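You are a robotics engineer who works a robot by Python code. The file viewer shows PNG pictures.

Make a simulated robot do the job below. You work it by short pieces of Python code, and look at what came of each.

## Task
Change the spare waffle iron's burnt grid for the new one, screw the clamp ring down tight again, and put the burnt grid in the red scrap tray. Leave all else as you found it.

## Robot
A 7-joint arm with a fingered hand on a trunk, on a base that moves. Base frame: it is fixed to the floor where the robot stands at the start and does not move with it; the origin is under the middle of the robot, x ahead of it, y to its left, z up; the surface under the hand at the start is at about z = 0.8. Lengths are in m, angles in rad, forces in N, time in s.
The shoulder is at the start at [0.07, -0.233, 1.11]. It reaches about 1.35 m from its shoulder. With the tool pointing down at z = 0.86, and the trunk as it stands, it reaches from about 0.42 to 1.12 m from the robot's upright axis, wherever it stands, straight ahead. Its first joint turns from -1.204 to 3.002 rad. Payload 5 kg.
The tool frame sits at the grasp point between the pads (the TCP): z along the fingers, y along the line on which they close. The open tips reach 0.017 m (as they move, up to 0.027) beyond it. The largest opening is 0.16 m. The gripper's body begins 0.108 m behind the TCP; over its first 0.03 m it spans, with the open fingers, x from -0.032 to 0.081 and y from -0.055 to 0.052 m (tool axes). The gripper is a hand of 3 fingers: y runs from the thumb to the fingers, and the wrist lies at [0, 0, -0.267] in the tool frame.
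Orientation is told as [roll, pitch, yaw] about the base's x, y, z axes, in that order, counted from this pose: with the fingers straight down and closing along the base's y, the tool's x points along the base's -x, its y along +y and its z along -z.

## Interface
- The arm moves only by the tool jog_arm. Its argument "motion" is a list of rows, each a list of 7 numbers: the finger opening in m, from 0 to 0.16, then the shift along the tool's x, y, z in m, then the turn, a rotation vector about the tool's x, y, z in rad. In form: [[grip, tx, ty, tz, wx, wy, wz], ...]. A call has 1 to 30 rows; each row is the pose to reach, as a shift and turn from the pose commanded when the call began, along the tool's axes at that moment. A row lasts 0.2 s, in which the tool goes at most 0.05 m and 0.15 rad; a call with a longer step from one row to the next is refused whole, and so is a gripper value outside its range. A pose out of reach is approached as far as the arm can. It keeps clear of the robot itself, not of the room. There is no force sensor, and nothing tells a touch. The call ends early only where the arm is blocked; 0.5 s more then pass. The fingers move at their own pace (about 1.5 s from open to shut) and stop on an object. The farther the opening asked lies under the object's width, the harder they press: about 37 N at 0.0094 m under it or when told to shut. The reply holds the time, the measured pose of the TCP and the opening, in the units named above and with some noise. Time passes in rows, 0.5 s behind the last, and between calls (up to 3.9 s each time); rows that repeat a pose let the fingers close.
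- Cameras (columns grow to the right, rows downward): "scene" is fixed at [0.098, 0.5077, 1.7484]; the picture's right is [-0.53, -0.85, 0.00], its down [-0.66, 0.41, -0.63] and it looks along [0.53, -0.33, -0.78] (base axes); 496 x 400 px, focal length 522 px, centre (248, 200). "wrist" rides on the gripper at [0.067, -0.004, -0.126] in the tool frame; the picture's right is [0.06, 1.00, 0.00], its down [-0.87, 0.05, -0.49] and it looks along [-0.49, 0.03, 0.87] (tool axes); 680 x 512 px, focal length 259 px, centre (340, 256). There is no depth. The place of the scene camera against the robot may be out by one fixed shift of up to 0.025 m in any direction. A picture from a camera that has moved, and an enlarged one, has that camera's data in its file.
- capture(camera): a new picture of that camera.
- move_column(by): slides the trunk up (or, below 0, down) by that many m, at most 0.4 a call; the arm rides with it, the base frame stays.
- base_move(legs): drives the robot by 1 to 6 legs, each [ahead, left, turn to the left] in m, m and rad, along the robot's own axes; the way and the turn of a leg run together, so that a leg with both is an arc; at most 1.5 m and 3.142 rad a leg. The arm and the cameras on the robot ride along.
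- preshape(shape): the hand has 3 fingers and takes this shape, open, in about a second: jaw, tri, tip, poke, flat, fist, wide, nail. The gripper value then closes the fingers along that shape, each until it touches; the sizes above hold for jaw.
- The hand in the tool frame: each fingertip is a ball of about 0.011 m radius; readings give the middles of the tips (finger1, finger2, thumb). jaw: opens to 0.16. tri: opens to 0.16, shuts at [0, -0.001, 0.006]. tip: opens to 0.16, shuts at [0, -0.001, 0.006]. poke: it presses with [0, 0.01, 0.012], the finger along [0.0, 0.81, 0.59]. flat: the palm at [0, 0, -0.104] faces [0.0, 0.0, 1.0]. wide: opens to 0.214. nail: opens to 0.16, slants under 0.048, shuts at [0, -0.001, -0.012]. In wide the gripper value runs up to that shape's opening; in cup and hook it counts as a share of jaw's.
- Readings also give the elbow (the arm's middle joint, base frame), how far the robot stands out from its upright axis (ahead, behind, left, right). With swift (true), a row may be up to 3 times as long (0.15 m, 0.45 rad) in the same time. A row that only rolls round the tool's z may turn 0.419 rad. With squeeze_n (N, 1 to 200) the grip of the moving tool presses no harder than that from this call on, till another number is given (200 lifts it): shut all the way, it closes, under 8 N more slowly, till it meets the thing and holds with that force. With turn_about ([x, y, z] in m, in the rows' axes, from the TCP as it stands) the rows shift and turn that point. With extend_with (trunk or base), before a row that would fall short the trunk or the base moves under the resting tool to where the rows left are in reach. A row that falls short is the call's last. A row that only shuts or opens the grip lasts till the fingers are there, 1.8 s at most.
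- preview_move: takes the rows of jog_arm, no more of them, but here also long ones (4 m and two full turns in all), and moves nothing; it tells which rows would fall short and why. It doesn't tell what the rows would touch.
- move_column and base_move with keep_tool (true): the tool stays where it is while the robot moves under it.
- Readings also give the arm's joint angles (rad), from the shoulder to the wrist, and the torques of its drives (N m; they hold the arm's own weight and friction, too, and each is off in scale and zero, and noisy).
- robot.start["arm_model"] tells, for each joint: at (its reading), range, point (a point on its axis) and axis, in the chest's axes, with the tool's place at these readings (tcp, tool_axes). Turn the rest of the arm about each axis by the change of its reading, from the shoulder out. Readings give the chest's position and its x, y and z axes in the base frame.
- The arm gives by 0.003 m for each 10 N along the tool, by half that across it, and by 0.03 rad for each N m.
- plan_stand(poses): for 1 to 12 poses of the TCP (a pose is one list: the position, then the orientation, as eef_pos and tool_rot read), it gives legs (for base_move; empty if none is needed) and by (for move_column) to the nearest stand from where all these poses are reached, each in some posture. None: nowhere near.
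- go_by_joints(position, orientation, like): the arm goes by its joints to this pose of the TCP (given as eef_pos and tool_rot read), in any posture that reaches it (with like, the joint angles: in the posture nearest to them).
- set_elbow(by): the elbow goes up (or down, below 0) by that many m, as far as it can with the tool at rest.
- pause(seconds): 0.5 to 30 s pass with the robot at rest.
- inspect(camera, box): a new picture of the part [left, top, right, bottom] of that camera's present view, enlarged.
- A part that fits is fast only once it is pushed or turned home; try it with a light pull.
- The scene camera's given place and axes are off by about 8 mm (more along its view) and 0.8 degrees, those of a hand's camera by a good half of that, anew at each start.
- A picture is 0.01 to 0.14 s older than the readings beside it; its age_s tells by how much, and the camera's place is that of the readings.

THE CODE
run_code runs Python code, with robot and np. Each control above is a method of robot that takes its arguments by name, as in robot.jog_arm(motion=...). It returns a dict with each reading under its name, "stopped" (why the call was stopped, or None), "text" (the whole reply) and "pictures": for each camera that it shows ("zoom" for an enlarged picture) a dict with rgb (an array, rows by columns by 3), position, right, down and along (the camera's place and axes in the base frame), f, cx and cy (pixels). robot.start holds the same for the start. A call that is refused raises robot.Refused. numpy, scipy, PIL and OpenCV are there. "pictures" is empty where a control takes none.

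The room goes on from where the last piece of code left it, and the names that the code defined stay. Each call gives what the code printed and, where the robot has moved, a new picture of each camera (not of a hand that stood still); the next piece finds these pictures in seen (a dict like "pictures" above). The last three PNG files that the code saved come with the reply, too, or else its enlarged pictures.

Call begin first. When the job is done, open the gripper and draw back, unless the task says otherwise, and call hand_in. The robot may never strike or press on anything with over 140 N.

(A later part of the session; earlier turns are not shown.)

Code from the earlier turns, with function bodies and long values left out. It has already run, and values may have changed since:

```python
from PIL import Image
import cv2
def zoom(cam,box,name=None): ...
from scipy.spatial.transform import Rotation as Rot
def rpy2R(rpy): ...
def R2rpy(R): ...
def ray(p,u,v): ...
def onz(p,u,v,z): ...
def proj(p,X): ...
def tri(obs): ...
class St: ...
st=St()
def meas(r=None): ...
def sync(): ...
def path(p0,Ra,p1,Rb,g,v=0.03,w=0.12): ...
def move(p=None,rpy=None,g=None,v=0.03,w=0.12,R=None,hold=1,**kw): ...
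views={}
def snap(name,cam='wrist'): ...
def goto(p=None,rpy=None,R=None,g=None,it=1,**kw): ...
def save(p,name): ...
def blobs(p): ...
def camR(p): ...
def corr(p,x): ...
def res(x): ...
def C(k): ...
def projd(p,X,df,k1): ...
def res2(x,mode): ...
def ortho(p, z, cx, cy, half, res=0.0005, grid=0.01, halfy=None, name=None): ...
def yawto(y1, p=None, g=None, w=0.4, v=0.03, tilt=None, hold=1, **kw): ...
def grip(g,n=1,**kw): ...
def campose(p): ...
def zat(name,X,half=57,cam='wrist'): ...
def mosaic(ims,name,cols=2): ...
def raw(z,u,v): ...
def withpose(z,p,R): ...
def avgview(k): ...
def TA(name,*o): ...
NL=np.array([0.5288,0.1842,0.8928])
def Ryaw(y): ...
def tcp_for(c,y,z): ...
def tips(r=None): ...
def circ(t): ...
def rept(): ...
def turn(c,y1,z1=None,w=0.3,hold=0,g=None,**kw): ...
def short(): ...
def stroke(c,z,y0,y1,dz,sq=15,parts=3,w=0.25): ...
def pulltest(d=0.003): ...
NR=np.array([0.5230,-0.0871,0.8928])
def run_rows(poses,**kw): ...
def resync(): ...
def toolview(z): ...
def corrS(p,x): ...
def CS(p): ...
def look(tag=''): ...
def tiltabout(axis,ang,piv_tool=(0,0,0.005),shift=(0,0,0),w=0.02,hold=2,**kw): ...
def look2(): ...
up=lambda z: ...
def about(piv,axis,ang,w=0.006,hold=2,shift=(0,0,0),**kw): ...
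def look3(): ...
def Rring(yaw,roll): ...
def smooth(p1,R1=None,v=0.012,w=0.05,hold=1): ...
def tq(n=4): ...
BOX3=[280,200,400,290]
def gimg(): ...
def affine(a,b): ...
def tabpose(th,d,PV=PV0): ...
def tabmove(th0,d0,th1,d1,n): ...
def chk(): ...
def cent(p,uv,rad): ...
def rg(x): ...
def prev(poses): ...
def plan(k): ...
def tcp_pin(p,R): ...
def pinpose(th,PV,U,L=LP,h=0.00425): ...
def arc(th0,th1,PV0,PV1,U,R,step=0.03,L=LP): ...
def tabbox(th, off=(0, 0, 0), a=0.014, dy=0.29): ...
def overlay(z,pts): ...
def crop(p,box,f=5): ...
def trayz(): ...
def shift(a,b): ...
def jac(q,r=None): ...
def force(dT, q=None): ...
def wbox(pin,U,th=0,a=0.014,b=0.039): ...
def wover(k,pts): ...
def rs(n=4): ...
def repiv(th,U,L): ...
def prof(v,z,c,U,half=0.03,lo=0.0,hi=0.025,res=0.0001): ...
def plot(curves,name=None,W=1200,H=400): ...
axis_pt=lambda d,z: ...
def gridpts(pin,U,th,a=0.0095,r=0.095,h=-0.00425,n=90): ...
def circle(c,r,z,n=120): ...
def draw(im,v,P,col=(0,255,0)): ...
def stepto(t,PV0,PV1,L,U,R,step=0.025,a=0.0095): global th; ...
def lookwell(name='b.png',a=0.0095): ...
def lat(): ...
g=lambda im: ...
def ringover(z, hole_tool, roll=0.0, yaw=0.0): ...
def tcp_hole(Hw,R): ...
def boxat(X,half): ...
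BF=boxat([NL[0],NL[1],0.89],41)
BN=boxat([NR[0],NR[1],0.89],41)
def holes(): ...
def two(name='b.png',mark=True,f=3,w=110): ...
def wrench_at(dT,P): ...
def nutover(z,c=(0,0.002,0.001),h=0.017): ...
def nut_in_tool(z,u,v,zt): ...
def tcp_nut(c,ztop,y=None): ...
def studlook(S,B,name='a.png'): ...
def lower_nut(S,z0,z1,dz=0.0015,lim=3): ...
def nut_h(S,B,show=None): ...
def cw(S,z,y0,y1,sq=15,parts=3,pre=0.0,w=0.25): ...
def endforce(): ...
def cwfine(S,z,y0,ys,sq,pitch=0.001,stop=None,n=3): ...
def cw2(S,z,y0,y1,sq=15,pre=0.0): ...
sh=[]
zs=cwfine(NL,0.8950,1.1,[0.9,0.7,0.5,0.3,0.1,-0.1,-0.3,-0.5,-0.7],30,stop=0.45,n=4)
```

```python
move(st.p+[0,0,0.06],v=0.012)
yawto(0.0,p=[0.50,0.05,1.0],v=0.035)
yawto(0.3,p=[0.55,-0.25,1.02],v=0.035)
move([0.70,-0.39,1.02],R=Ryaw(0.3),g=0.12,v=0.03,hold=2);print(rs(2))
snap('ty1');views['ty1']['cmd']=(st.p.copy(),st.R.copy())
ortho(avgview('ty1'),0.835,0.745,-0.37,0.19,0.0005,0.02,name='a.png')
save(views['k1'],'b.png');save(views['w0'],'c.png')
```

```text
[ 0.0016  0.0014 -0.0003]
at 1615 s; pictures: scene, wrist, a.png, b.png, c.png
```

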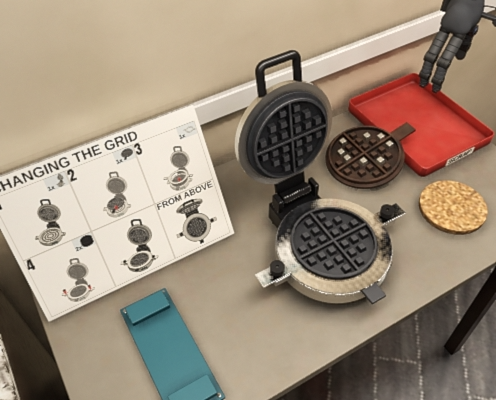

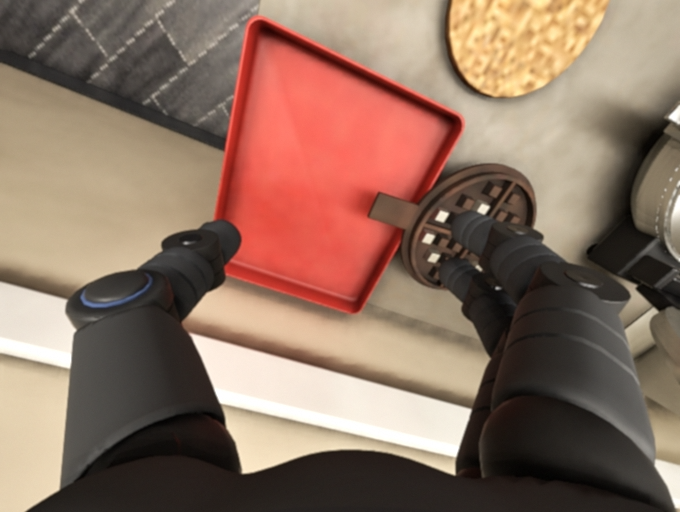

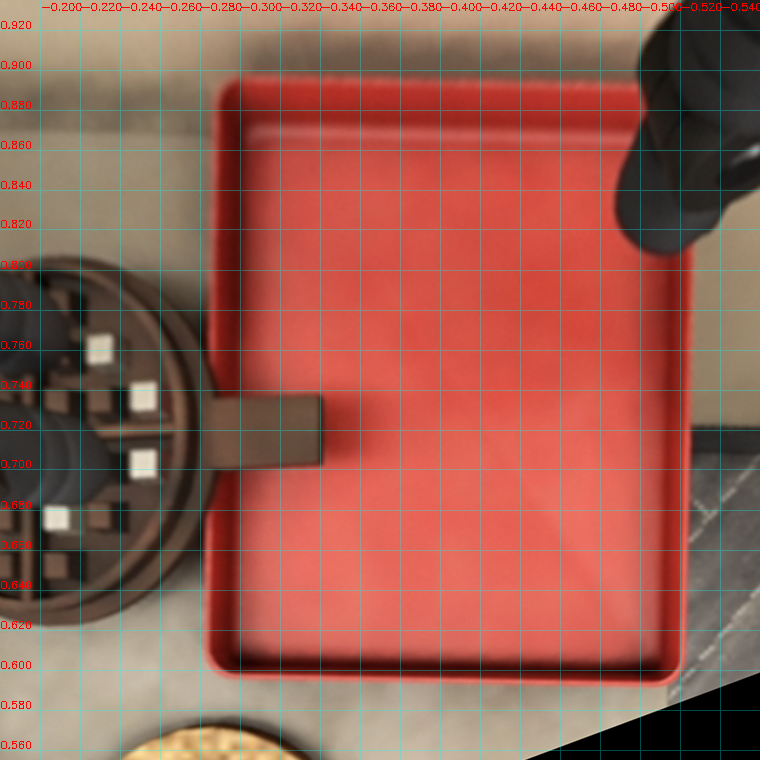

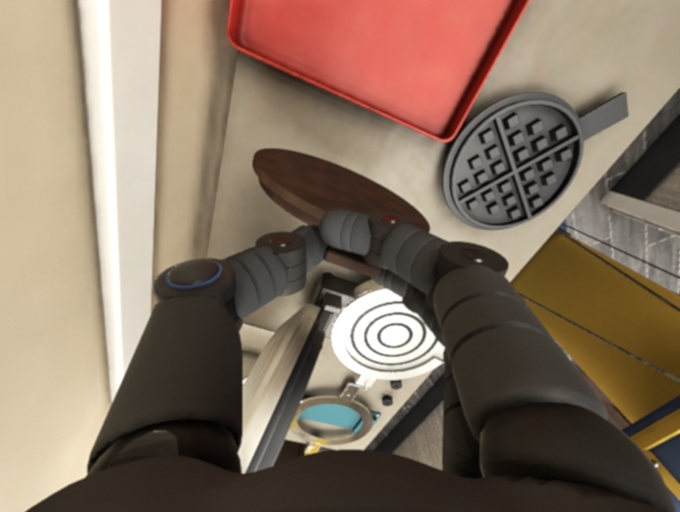

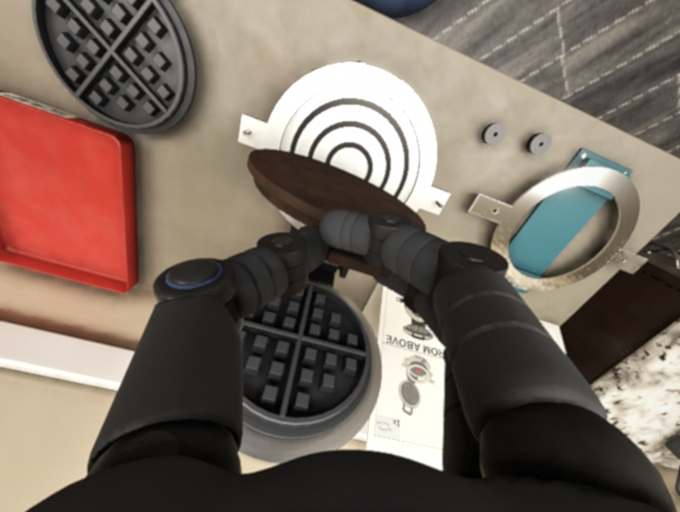

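```python
def rays(k,pts):
    v=C(k);out=[]
    for u_,v_ in pts:
        d=np.array(v['along'])+np.array(v['right'])*(u_-v['cx'])/v['f']+np.array(v['down'])*(v_-v['cy'])/v['f']
        out.append((np.array(v['position']),d/np.linalg.norm(d)))
    return out
from scipy.optimize import least_squares
L_={'front-bottom':{'ty1':[(0,282),(350,376)],'k1':[(160,0),(155,200)],'w0':[(0,322),(130,350)]},
    'front-top':{'ty1':[(0,337),(350,425)],'k1':[(109,0),(120,250)],'w0':[(0,358),(115,380)]},
    'top-back':{'ty1':[(0,353),(350,438)],'k1':[(78,0),(98,250)],'w0':[(0,368),(110,389)]}}
for n,o in L_.items():
    Rs=sum([rays(k,p) for k,p in o.items()],[])
    def res(x):
        P=np.array([x[0],-0.39,x[1]]);D=np.array([x[2],1,0])
        return [(P-p)@np.cross(D,d)/np.linalg.norm(np.cross(D,d)) for p,d in Rs]
    s_=least_squares(res,[0.9,1.0,0]);print(n,s_.x,np.round(s_.fun*1000,1))
print(onz(C('ty1'),0,50,0),onz(C('ty1'),222,138,0))
Rt=Ryaw(0.29-0.03)
print(prev([(np.array([x,-0.39,z]),Rt) for x,z in ((0.72,1.09),(0.80,1.09),(0.85,1.09),(0.85,1.04),(0.70,0.96),(0.63,0.83))]))
```

```text
front-bottom [0.8975 0.9457 0.0193] [-0.6  0.2  0.4 -0.3  1.1 -0.8]
front-top [0.8946 1.0005 0.0204] [-1.1  3.8  0.1 -0.2 -0.1 -2.5]
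top-back [0.9064 1.0069 0.0276] [-0.8  3.1  0.  -0.1 -0.1 -2.2]
[ 0.8831 -1.6222  0.    ] [ 0.8957 -0.839   0.    ]
every row is in reach
fingertips at the last pose, as now bent (base frame): [[0.597, -0.326, 0.825], [0.626, -0.317, 0.825], [0.648, -0.459, 0.826]]
at 1615 s; pictures: scene, wrist
```

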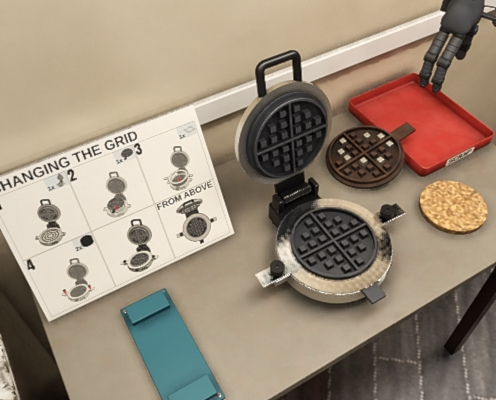

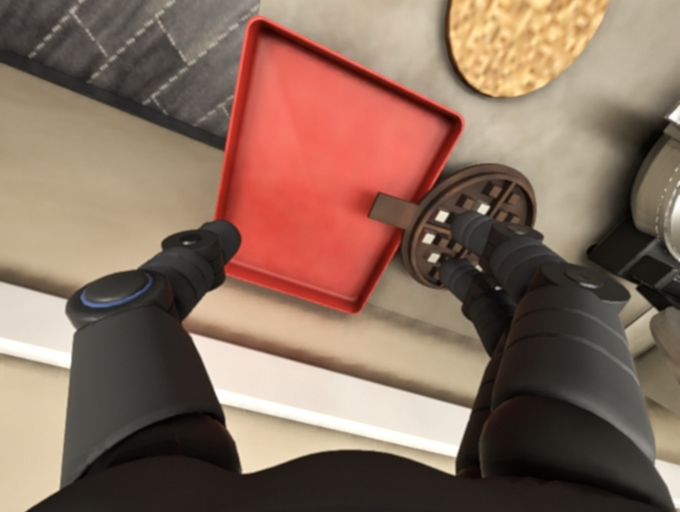

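```python
ab=np.radians(92.5);Ub=np.array([np.cos(ab),np.sin(ab),0]);Vb=np.cross([0,0,1],Ub);Rb=Ryaw(ab+0.29);thb=0.185
pinB=np.array([0.7195,-0.3285,0.8475])
yawto(ab+0.29,p=tcp_pin(pinB+[0,0,0.07],Rb),g=0.11,v=0.02);print(rs(3))
ks=[]
for i,d in enumerate([Vb*0.03+[0,0,0.04],-Vb*0.03+[0,0,0.04],-Ub*0.05+[0,0,0.025],np.array([0,0,0.025])]):
    move(tcp_pin(pinB+d,Rb),R=Rb,v=0.015,hold=3);print(rs(3))
    zat('m%d'%i,pinB+Ub*0.01,half=57);ks.append('m%d'%i)
mosaic([(255*(wover(k,wbox(pinB,Ub,thb,a=0.0125,b=0.0405))/255.)**0.7).astype(np.uint8) for k in ks],'a.png')
```

```text
[-0.0004 -0.001   0.0006]
[ 0.0005  0.0008 -0.001 ]
[-0.0002 -0.0004  0.0024]
[-0.0007 -0.0002 -0.0014]
[ 0.      0.0001 -0.001 ]
at 1631 s; pictures: scene, wrist, a.png
```

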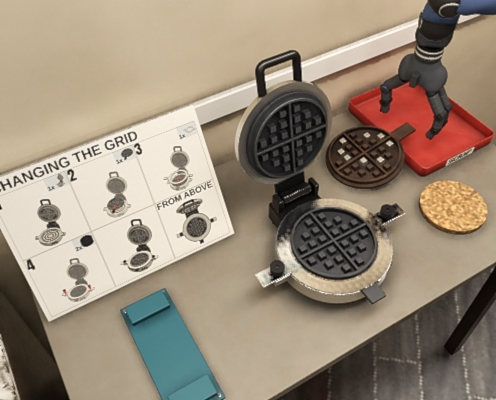

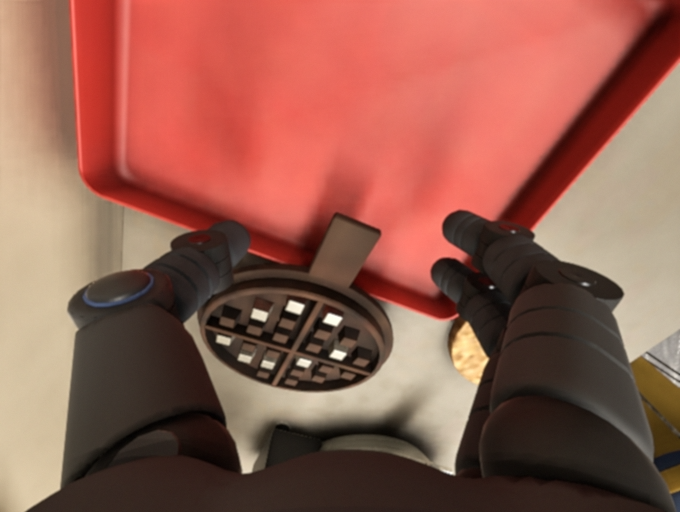

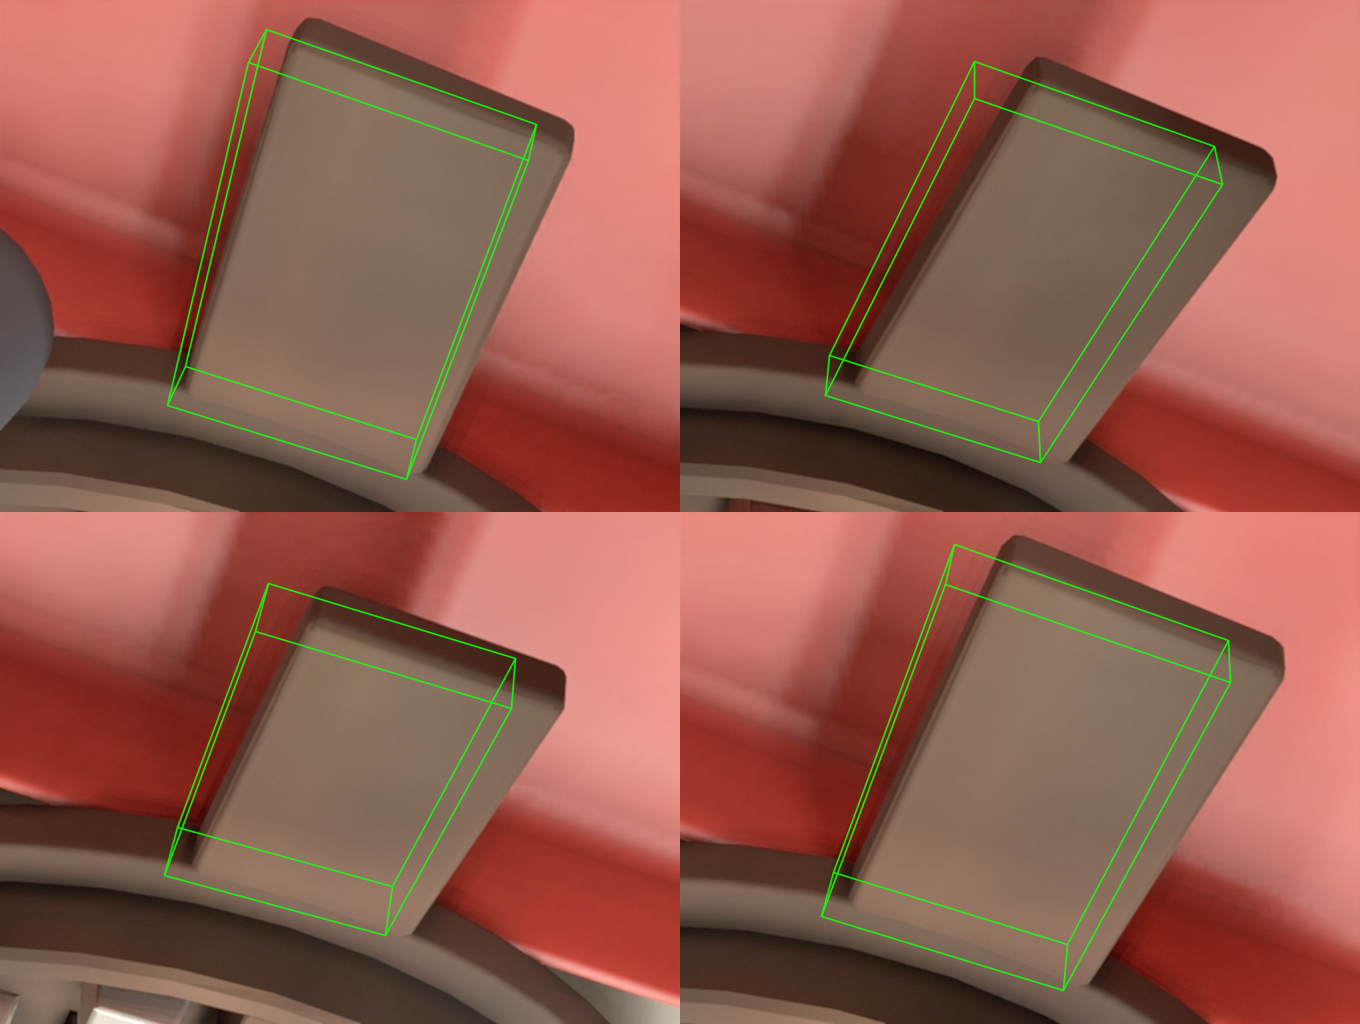

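```python
obs={'m0':{'ebl':(305,14),'etr':(571,158),'ebr':(577,122),'rl':(188,390),'rr':(428,473)},
'm1':{'ebl':(353,54),'etr':(598,186),'ebr':(592,150),'rl':(178,388),'rr':(385,462)},
'm2':{'ebl':(320,71),'etr':(563,197),'ebr':(567,156),'rl':(195,357),'rr':(411,424)},
'm3':{'ebl':(330,20),'etr':(604,168),'ebr':(603,129),'rl':(171,390),'rr':(408,473)}}
loc={'ebl':(-0.0125,-0.0165,-0.00425),'ebr':(-0.0125,0.0165,-0.00425),'etr':(-0.0125,0.0165,0.00375),'rl':(0.0405,-0.0158,0.00425),'rr':(0.0405,0.0158,0.00425)}
def frame(x): return Rot.from_euler('ZYX',x[3:6]).as_matrix()
def res(x):
    r=[]
    for k,o in obs.items():
        v=avgview(k)
        for n,uv in o.items(): r+=list(proj(v,x[:3]+frame(x)@np.array(loc[n]))-np.array(uv))
    return np.r_[r,x[5]*300]
s_=least_squares(res,np.r_[pinB,ab,thb,0]);print(s_.x,np.degrees(s_.x[3]),np.round(s_.fun,1))
pinB=s_.x[:3].copy();ab=s_.x[3];thb=s_.x[4];Ub=np.array([np.cos(ab),np.sin(ab),0]);Vb=np.cross([0,0,1],Ub);Rb=Ryaw(ab+0.29)
print('edge',pinB+frame(s_.x)@np.array([0.2295,0,-0.00425]))
mosaic([(255*(wover(k,wbox(pinB,Ub,thb,a=0.0125,b=0.0405))/255.)**0.7).astype(np.uint8) for k in ks],'a.png')
```

```text
[ 0.7154 -0.3329  0.8515  1.5729  0.2093 -0.0005] 90.12311130668468 [ 6.4 -1.5  6.1 -0.6  6.5 -0.2  7.3  1.7 -2.7 -0.6 -3.4 -3.7 -0.2 -0.5 -2.9 -2.9  2.  -2.3  0.7 -3.7 -7.3 -1.2 -5.2  6.9 -5.9 -0.8 -3.2  2.3 -7.
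 -0.2 -1.  -0.5  2.8  3.   1.4 -0.3  3.6  3.8 -0.8  0.7 -0.2]
edge [ 0.7149 -0.1093  0.7996]
at 1631 s; pictures: a.png
```

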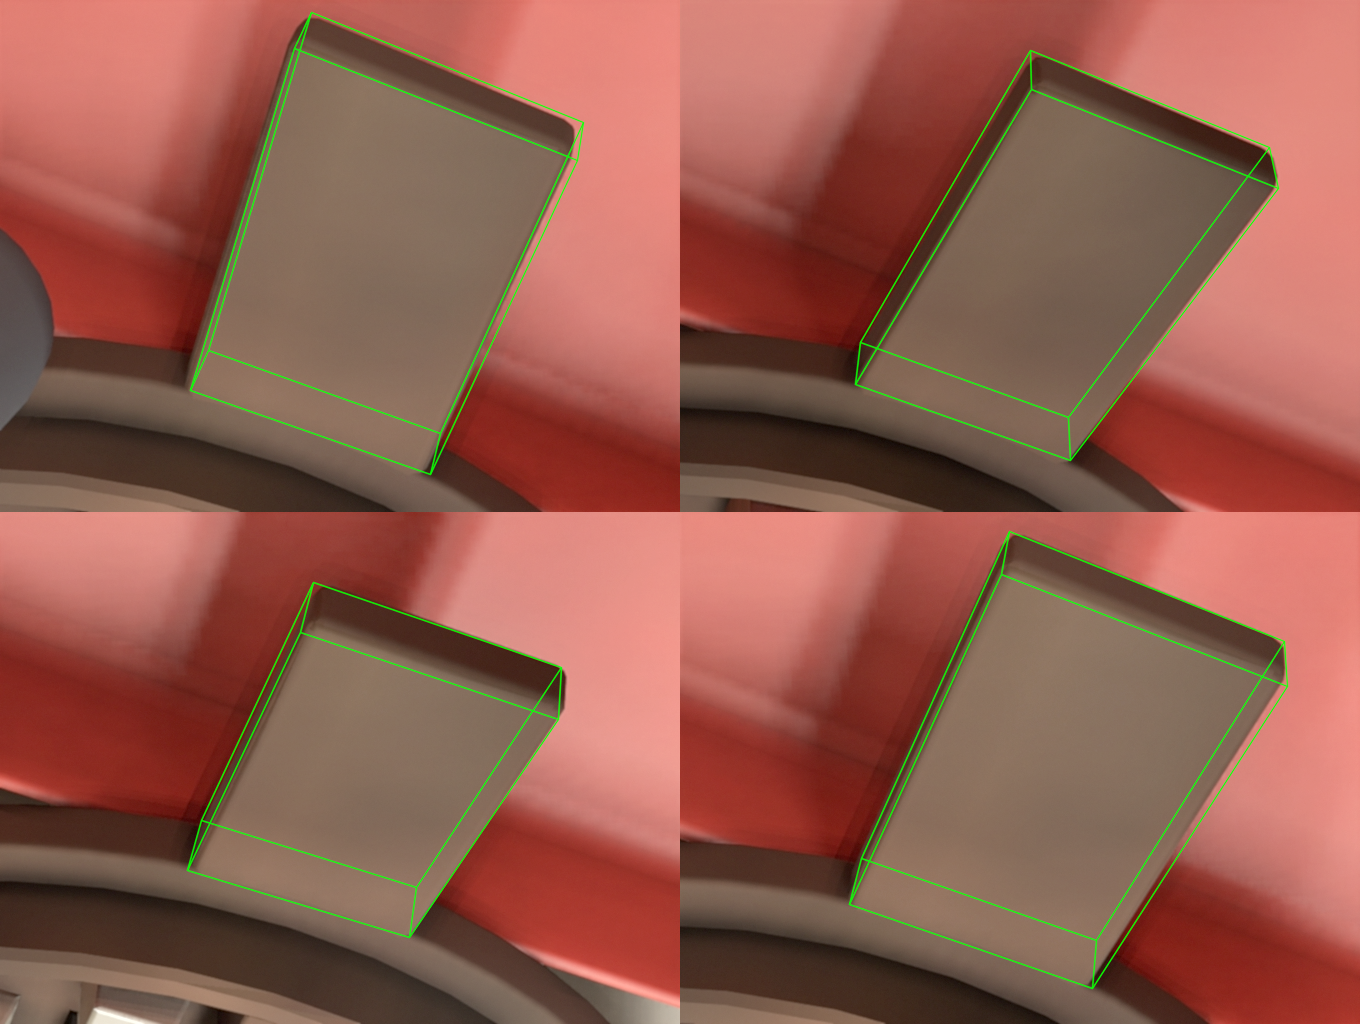

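```python
def prof2(v,pin,U,th,half=0.03,lo=-0.008,hi=0.015,res=0.0001,dz=0):
    V=np.cross([0,0,1],U);A=U*np.cos(th)-np.array([0,0,np.sin(th)]);N=U*np.sin(th)+np.array([0,0,np.cos(th)])
    l=np.arange(-half,half,res);s_=np.linspace(lo,hi,30)
    X=pin+N*0.00425+[0,0,dz]+s_[:,None,None]*A+l[None,:,None]*V
    uv=proj(v,X).astype(np.float32)-0.5
    return l*1000,cv2.remap(v['rgb'][...,1].astype(np.float32),uv[...,0],uv[...,1],cv2.INTER_LINEAR).mean(0)
move(st.p+[0,0,0.02],R=Rb,v=0.01);st.yaw=ab+0.29
pl=[];ims=[]
for rep in range(2):
  cs={}
  for sg in ((1,0,-1) if rep==0 else (-1,0,1)):
    move(tcp_pin(pinB+Vb*0.07*sg+[0,0,0.04]+Ub*0.045,Rb),v=0.02,hold=3);rs(3)
    k='q%d%d'%(rep,sg);zat(k,pinB+Ub*0.01,half=57);cs[sg]=prof2(avgview(k),pinB,Ub,thb)
    if rep==0: ims.append(wover(k,wbox(pinB,Ub,thb,a=0.0125,b=0.0405)))
  pl.append(plot([cs[1],cs[0],cs[-1]]))
mosaic(pl,'b.png',1);mosaic(ims,'a.png')
```

```text
at 1650 s; pictures: scene, wrist, b.png, a.png
```

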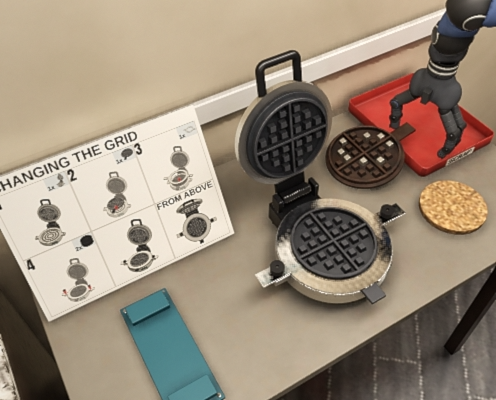

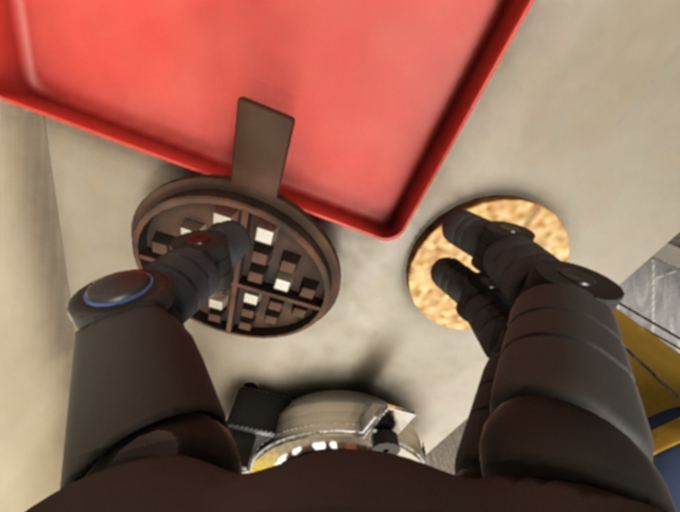

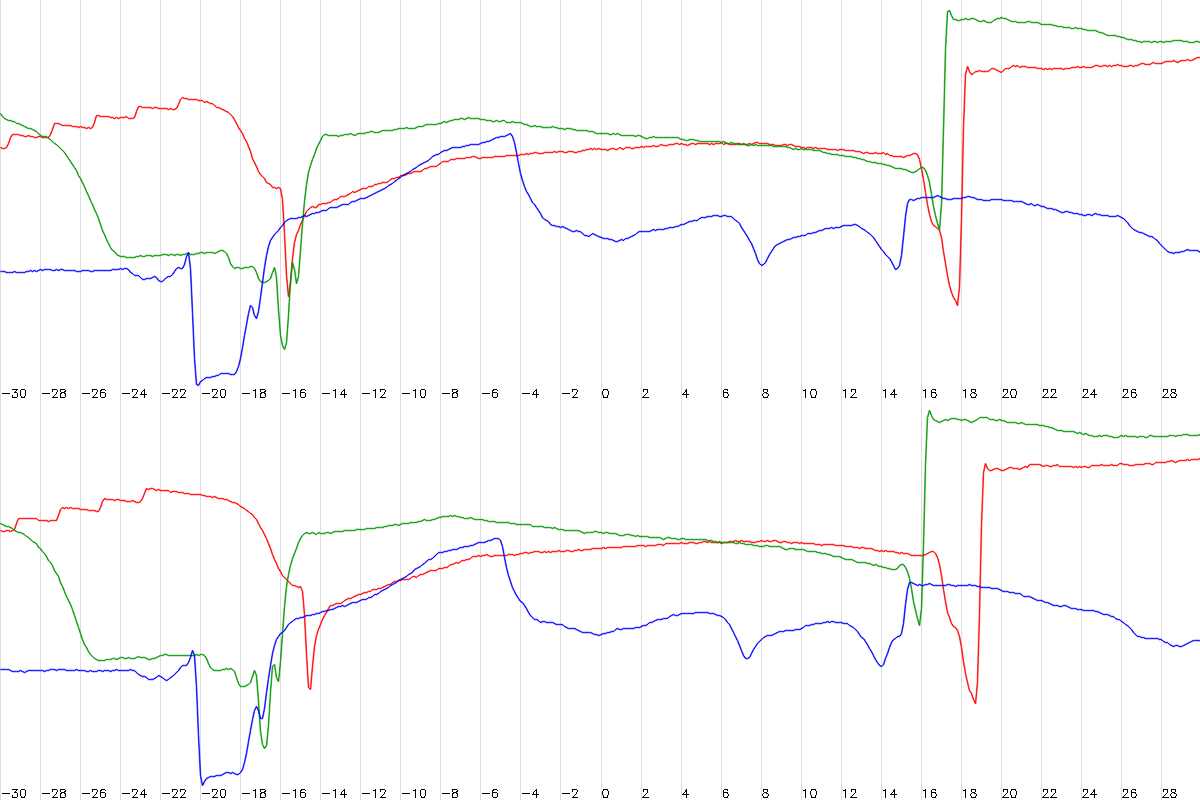

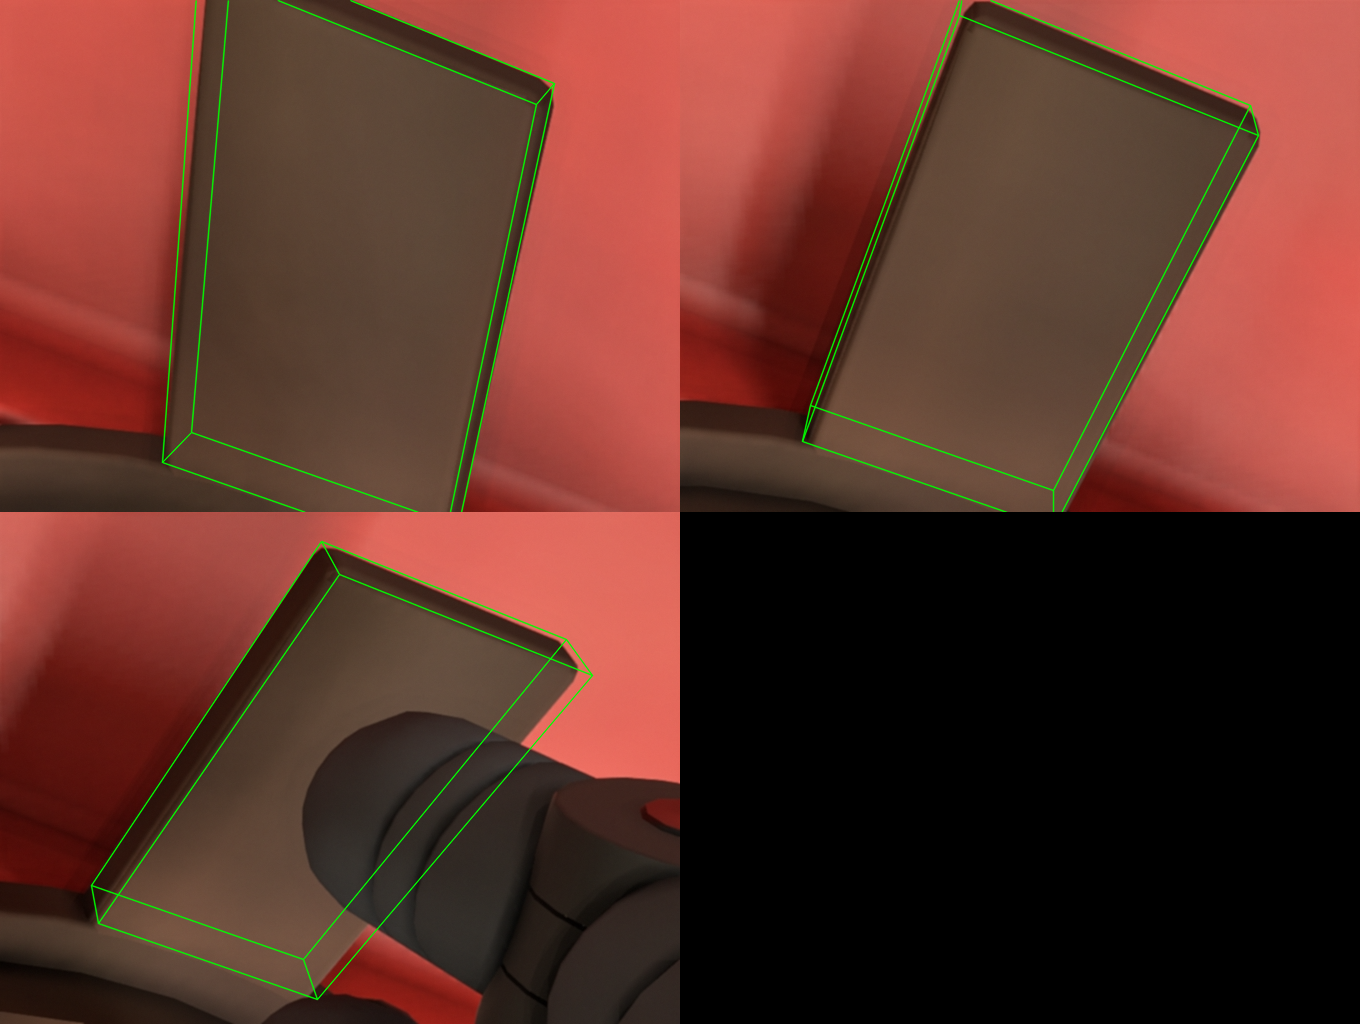

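```python
pinB2=pinB+Vb*0.0005+Ub*0.001;pinB2[2]=0.8498;thb=0.2
tgt=tcp_pin(pinB2,Rb)+Rb@np.array([0,-0.0025,0])
move(tgt+[0,0,0.04],g=0.05,v=0.02);move(tgt+[0,0,0.004],g=0.045,v=0.01,hold=2);print(rs(4))
move(tgt,v=0.002,hold=2);print(rs(4));move(tgt,v=0.002,hold=2);T1=tq(3);short()
OF=(0,0.0025,0);z0=zoom('wrist',BOX3)
Image.fromarray(overlay(z0,tabbox(thb,OF,a=0.0125))).save('a.png');print(st.last['joint angles'])
```

```text
[ 0.     -0.0019  0.0005]
[-0.0001  0.0011 -0.0011]
yaw 1.86 meas 1.866 dp [-0.9896 -1.3639  0.2   ] open 0.0451 tq [52.44, -11.47, 15.65, -5.62, 0.29, -0.2, -0.71] circ [0.4496 0.6379] tipz [6.6 6.2 4.7] None
[2.121, 0.656, -2.265, 1.6, -1.222, 0.412, -1.0]
at 1660 s; pictures: scene, wrist, a.png
```

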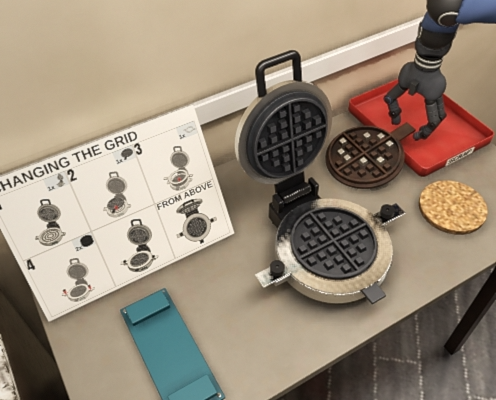

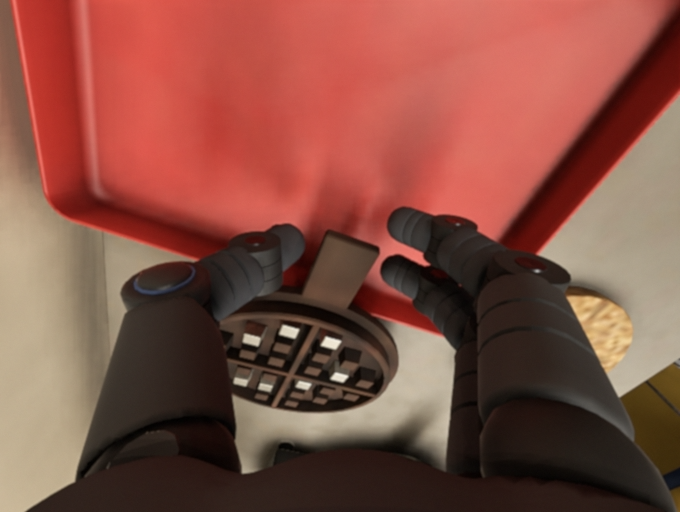

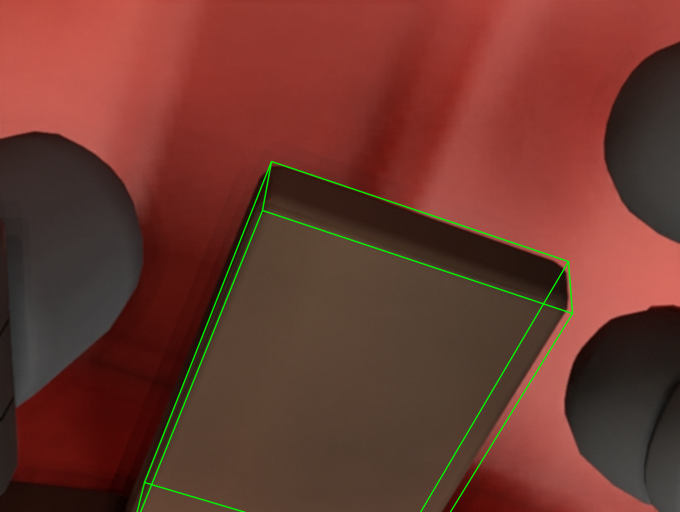

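```python
tr0=trayz()
grip(0.0,2,squeeze_n=10);grip(0.0,3,squeeze_n=20);print(tips().ravel(),force(tq(3)-T1))
OF=(-0.0005,0.003,0);ims=[overlay(zoom('wrist',BOX3),tabbox(thb,OF,a=0.0125))]
th=thb;Lb=0.23;PVp=repiv(th,Ub,Lb);print(PVp)
for t in (0.23,0.28,0.36):
    T=stepto(t,PVp,PVp,Lb,Ub,Rb,step=0.012,a=0.0125);print('   F',force(T-T1))
mosaic(ims,'a.png')
```

```text
[ 0.0151  0.0034  0.0034 -0.0146  0.0285  0.0065  0.0005 -0.0213  0.0035] [ 0.0557  0.5006 -0.6759]
[ 0.7168 -0.1066  0.7999]
0.23 [ 55.32  -12.52   17.635  -6.085   0.465  -0.01   -0.655] [ 0.015   0.0019  0.0034 -0.0146  0.0285  0.0065  0.0006 -0.0197  0.003 ] 0.0173 [-1.9861 -0.2605 -1.1137] j6 0.415
   F [ 0.1557 -0.9149 -3.9451]
0.28 [ 54.785 -12.375  17.535  -6.785   0.375  -0.04   -0.63 ] [ 0.0154  0.0016  0.0033 -0.0152  0.0278  0.007   0.0006 -0.0197  0.003 ] 0.0165 [ 1.3206 -1.0666 -0.2871] j6 0.424
   F [ 0.12   -0.5839 -3.8459]
0.36 [ 55.865 -11.675  17.14   -7.11    0.185  -0.28   -0.655] [ 0.0154  0.0016  0.0033 -0.0151  0.0286  0.0058  0.0006 -0.0197  0.003 ] 0.0165 [-0.2663  0.8243 -1.5414] j6 0.447
   F [-0.1502  0.4624 -4.609 ]
at 1672 s; pictures: scene, wrist, a.png
```

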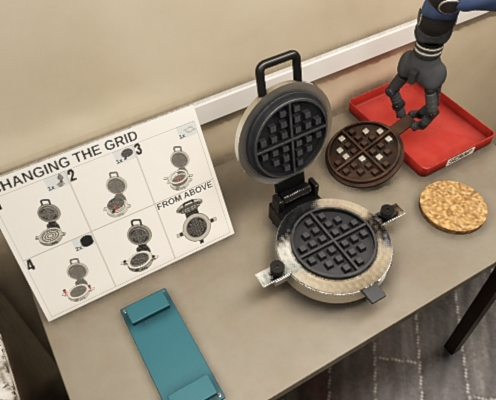

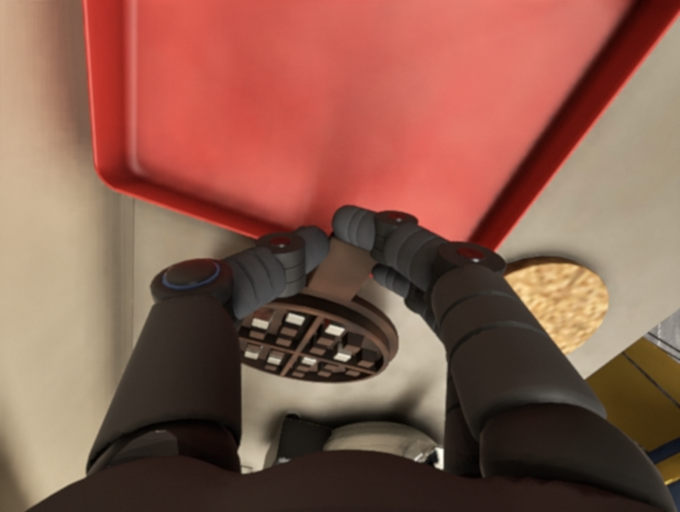

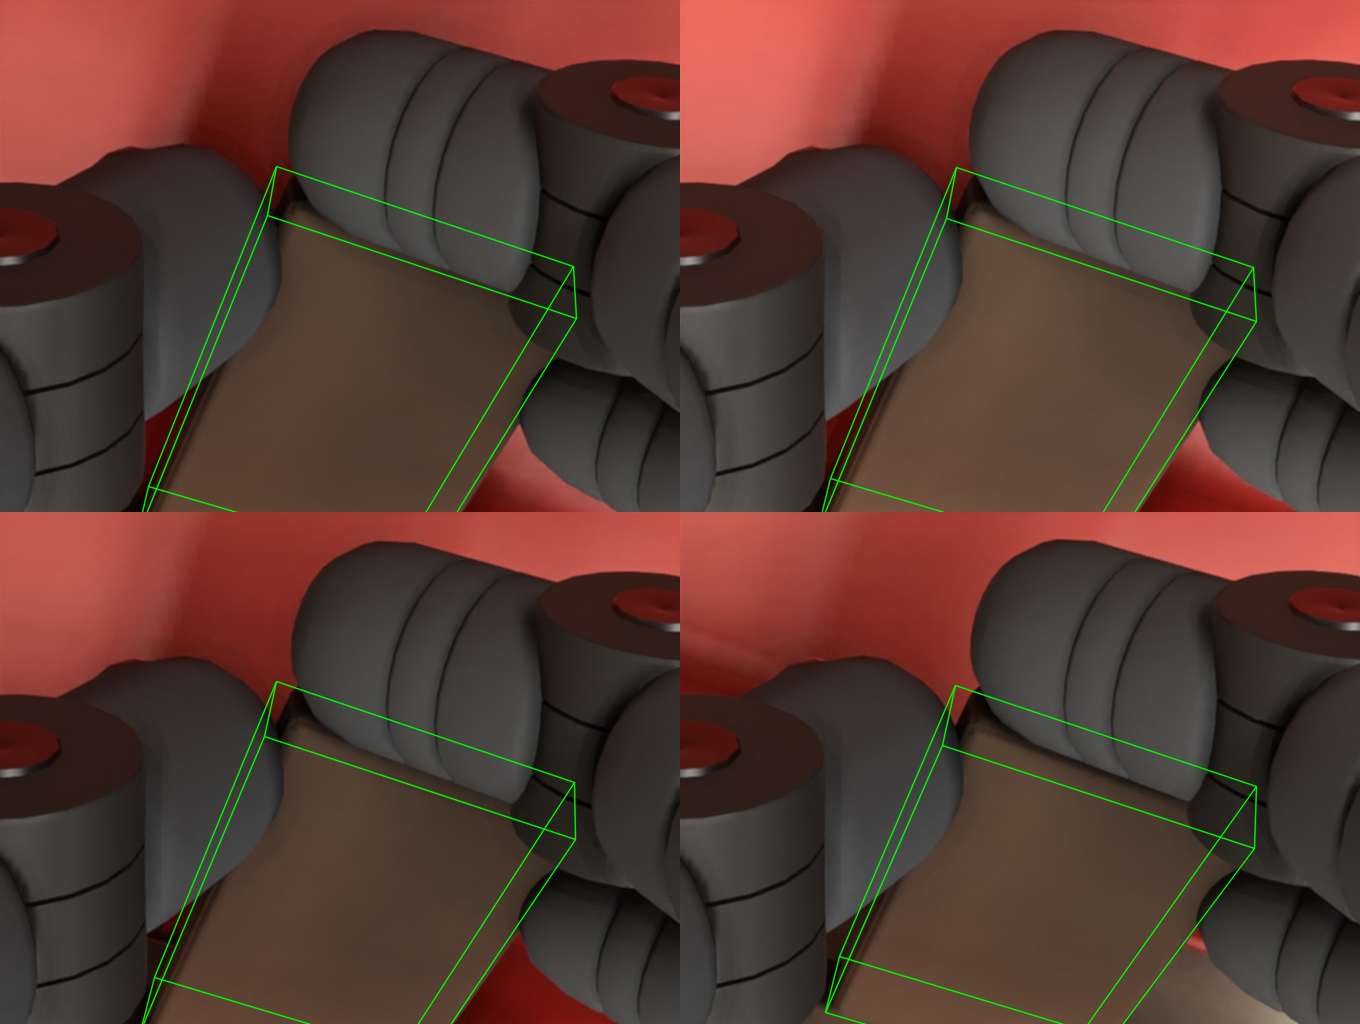

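```python
ims=[];OF=(-0.0005,0.005,0)
stepto(0.55,PVp,PVp,Lb,Ub,Rb,step=0.015,a=0.0125)
PVq=PVp-Ub*0.03;PVr=PVp-Ub*0.066
stepto(0.55,PVp,PVq,Lb,Ub,Rb,a=0.0125);stepto(0.55,PVq,PVr,Lb,Ub,Rb,a=0.0125)
stepto(0.78,PVr,PVr,Lb,Ub,Rb,step=0.015,a=0.0125)
mosaic(ims,'a.png')
print(prev([(tcp_pin(pinpose(t,PVr,Ub,Lb),Rb),Rb) for t in (1.0,1.57)]+[(np.array([0.72,-0.19,1.10]),Rb),(np.array([0.72,-0.3,1.10]),Ryaw(1.0)),(np.array([0.72,-0.39,1.10]),Rt),(np.array([0.80,-0.39,1.04]),Rt),(np.array([0.66,-0.39,0.92]),Rt),(np.array([0.635,-0.39,0.825]),Rt)]))
```

```text
0.55 [ 52.15  -11.36   15.67   -6.875   0.215  -0.215  -0.605] [ 0.0149  0.0039  0.0044 -0.0155  0.0058  0.0043  0.     -0.0051  0.003 ] 0.0 [-0.0236 -1.4756  1.3179] j6 0.487
0.55 [ 51.745 -12.66   15.74   -6.915   0.295  -0.22   -0.585] [ 0.0149  0.0039  0.0044 -0.0155  0.0058  0.0043  0.     -0.0051  0.003 ] 0.0 [ 0.412  -0.2756  1.0179] j6 0.492
0.55 [ 50.63  -13.585  15.84   -6.74    0.26   -0.205  -0.635] [ 0.0149  0.0039  0.0044 -0.0155  0.0058  0.0043  0.     -0.0051  0.003 ] 0.0 [-0.3654 -0.5757  0.7179] j6 0.489
0.78 [ 51.06  -12.85   15.5    -7.42    0.27   -0.26   -0.655] [ 0.0149  0.0039  0.0044 -0.0155  0.0058  0.0043  0.     -0.0051  0.003 ] 0.0 [ 0.9063 -0.5137 -0.9164] j6 0.538
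every row is in reach
fingertips at the last pose, as now bent (base frame): [[0.619, -0.39, 0.821], [0.648, -0.381, 0.822], [0.636, -0.395, 0.823]]
at 1688 s; pictures: scene, wrist, a.png
```

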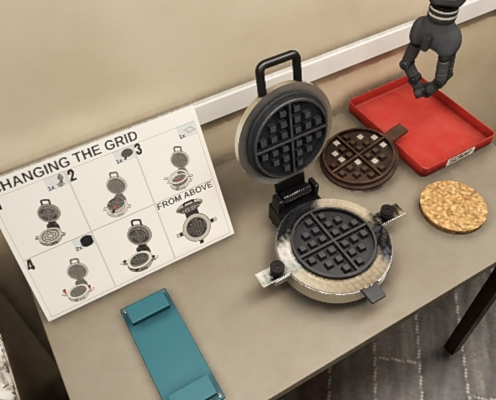

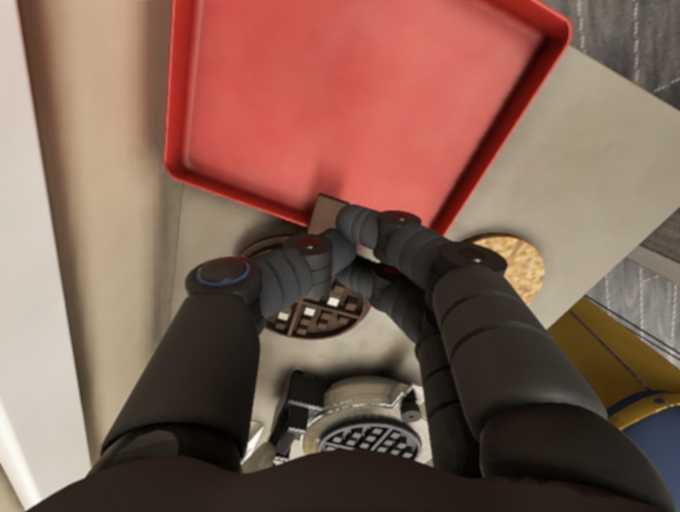

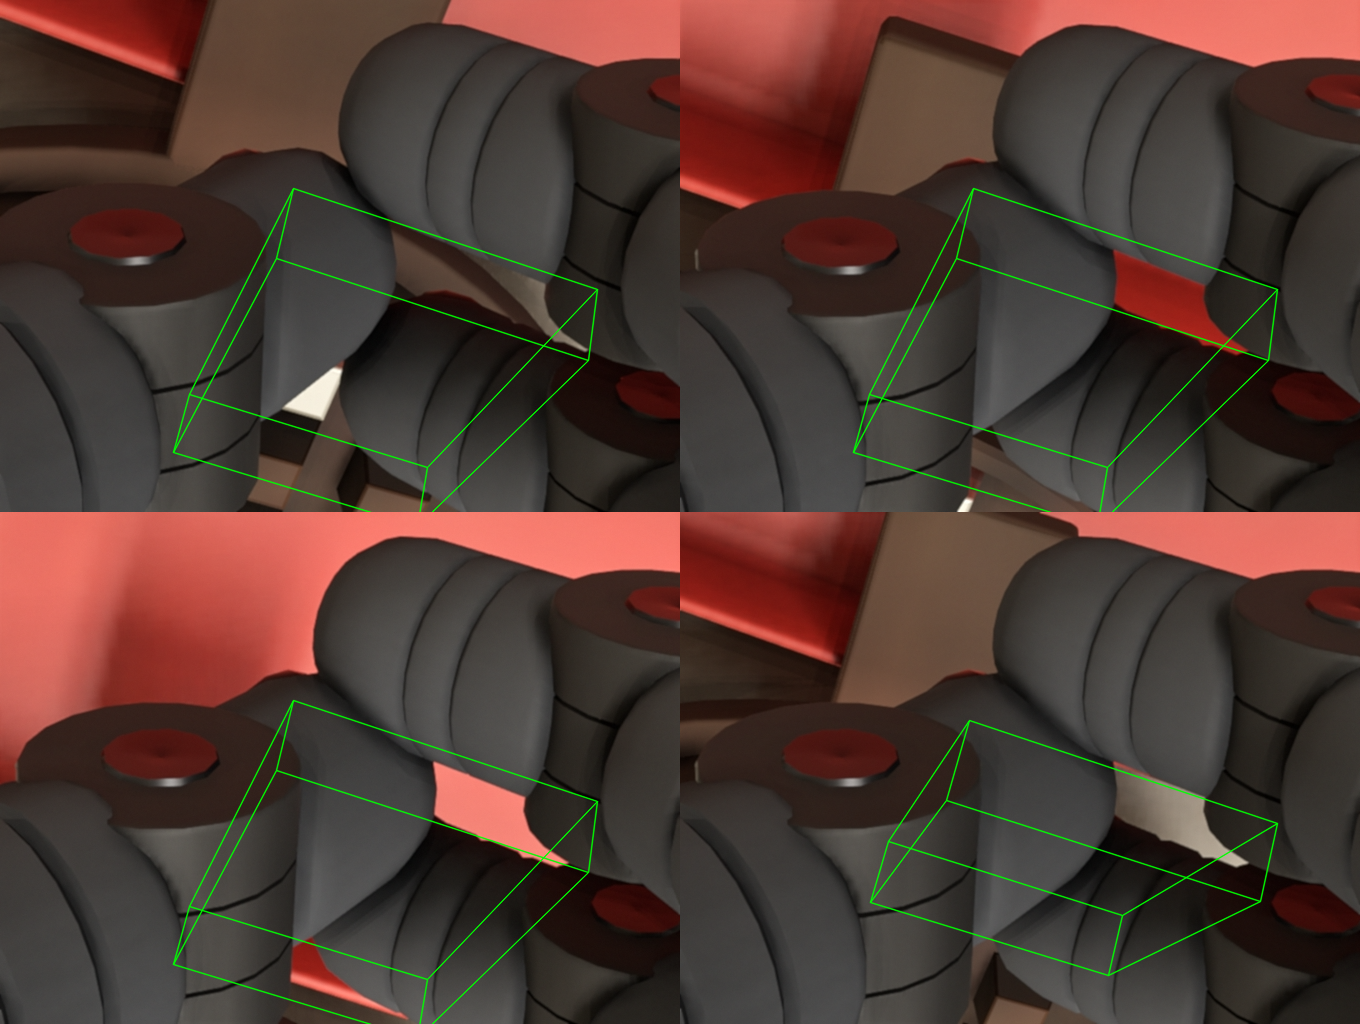

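```python
tr1=trayz();print([shift(x,y) for x,y in zip(tr0[:1],tr1[:1])])
grip(0.11)
move(tcp_pin(pinB2+[0,0.015,0.06],Rb),v=0.02,hold=2)
snap('ty2');views['ty2']['cmd']=(st.p.copy(),st.R.copy());
ortho(avgview('ty2'),0.842,0.715,-0.28,0.09,0.00025,0.01,name='a.png')
mosaic([zat('kk',[0.72,-0.22,0.84],half=60,cam='scene'),zoom('scene',[330,60,496,194])],'b.png')
mosaic(tr0+tr1,'c.png')
```

```text
[array([5.1033, 0.3764], dtype=float32)]
at 1693 s; pictures: scene, wrist, a.png, b.png, c.png
```

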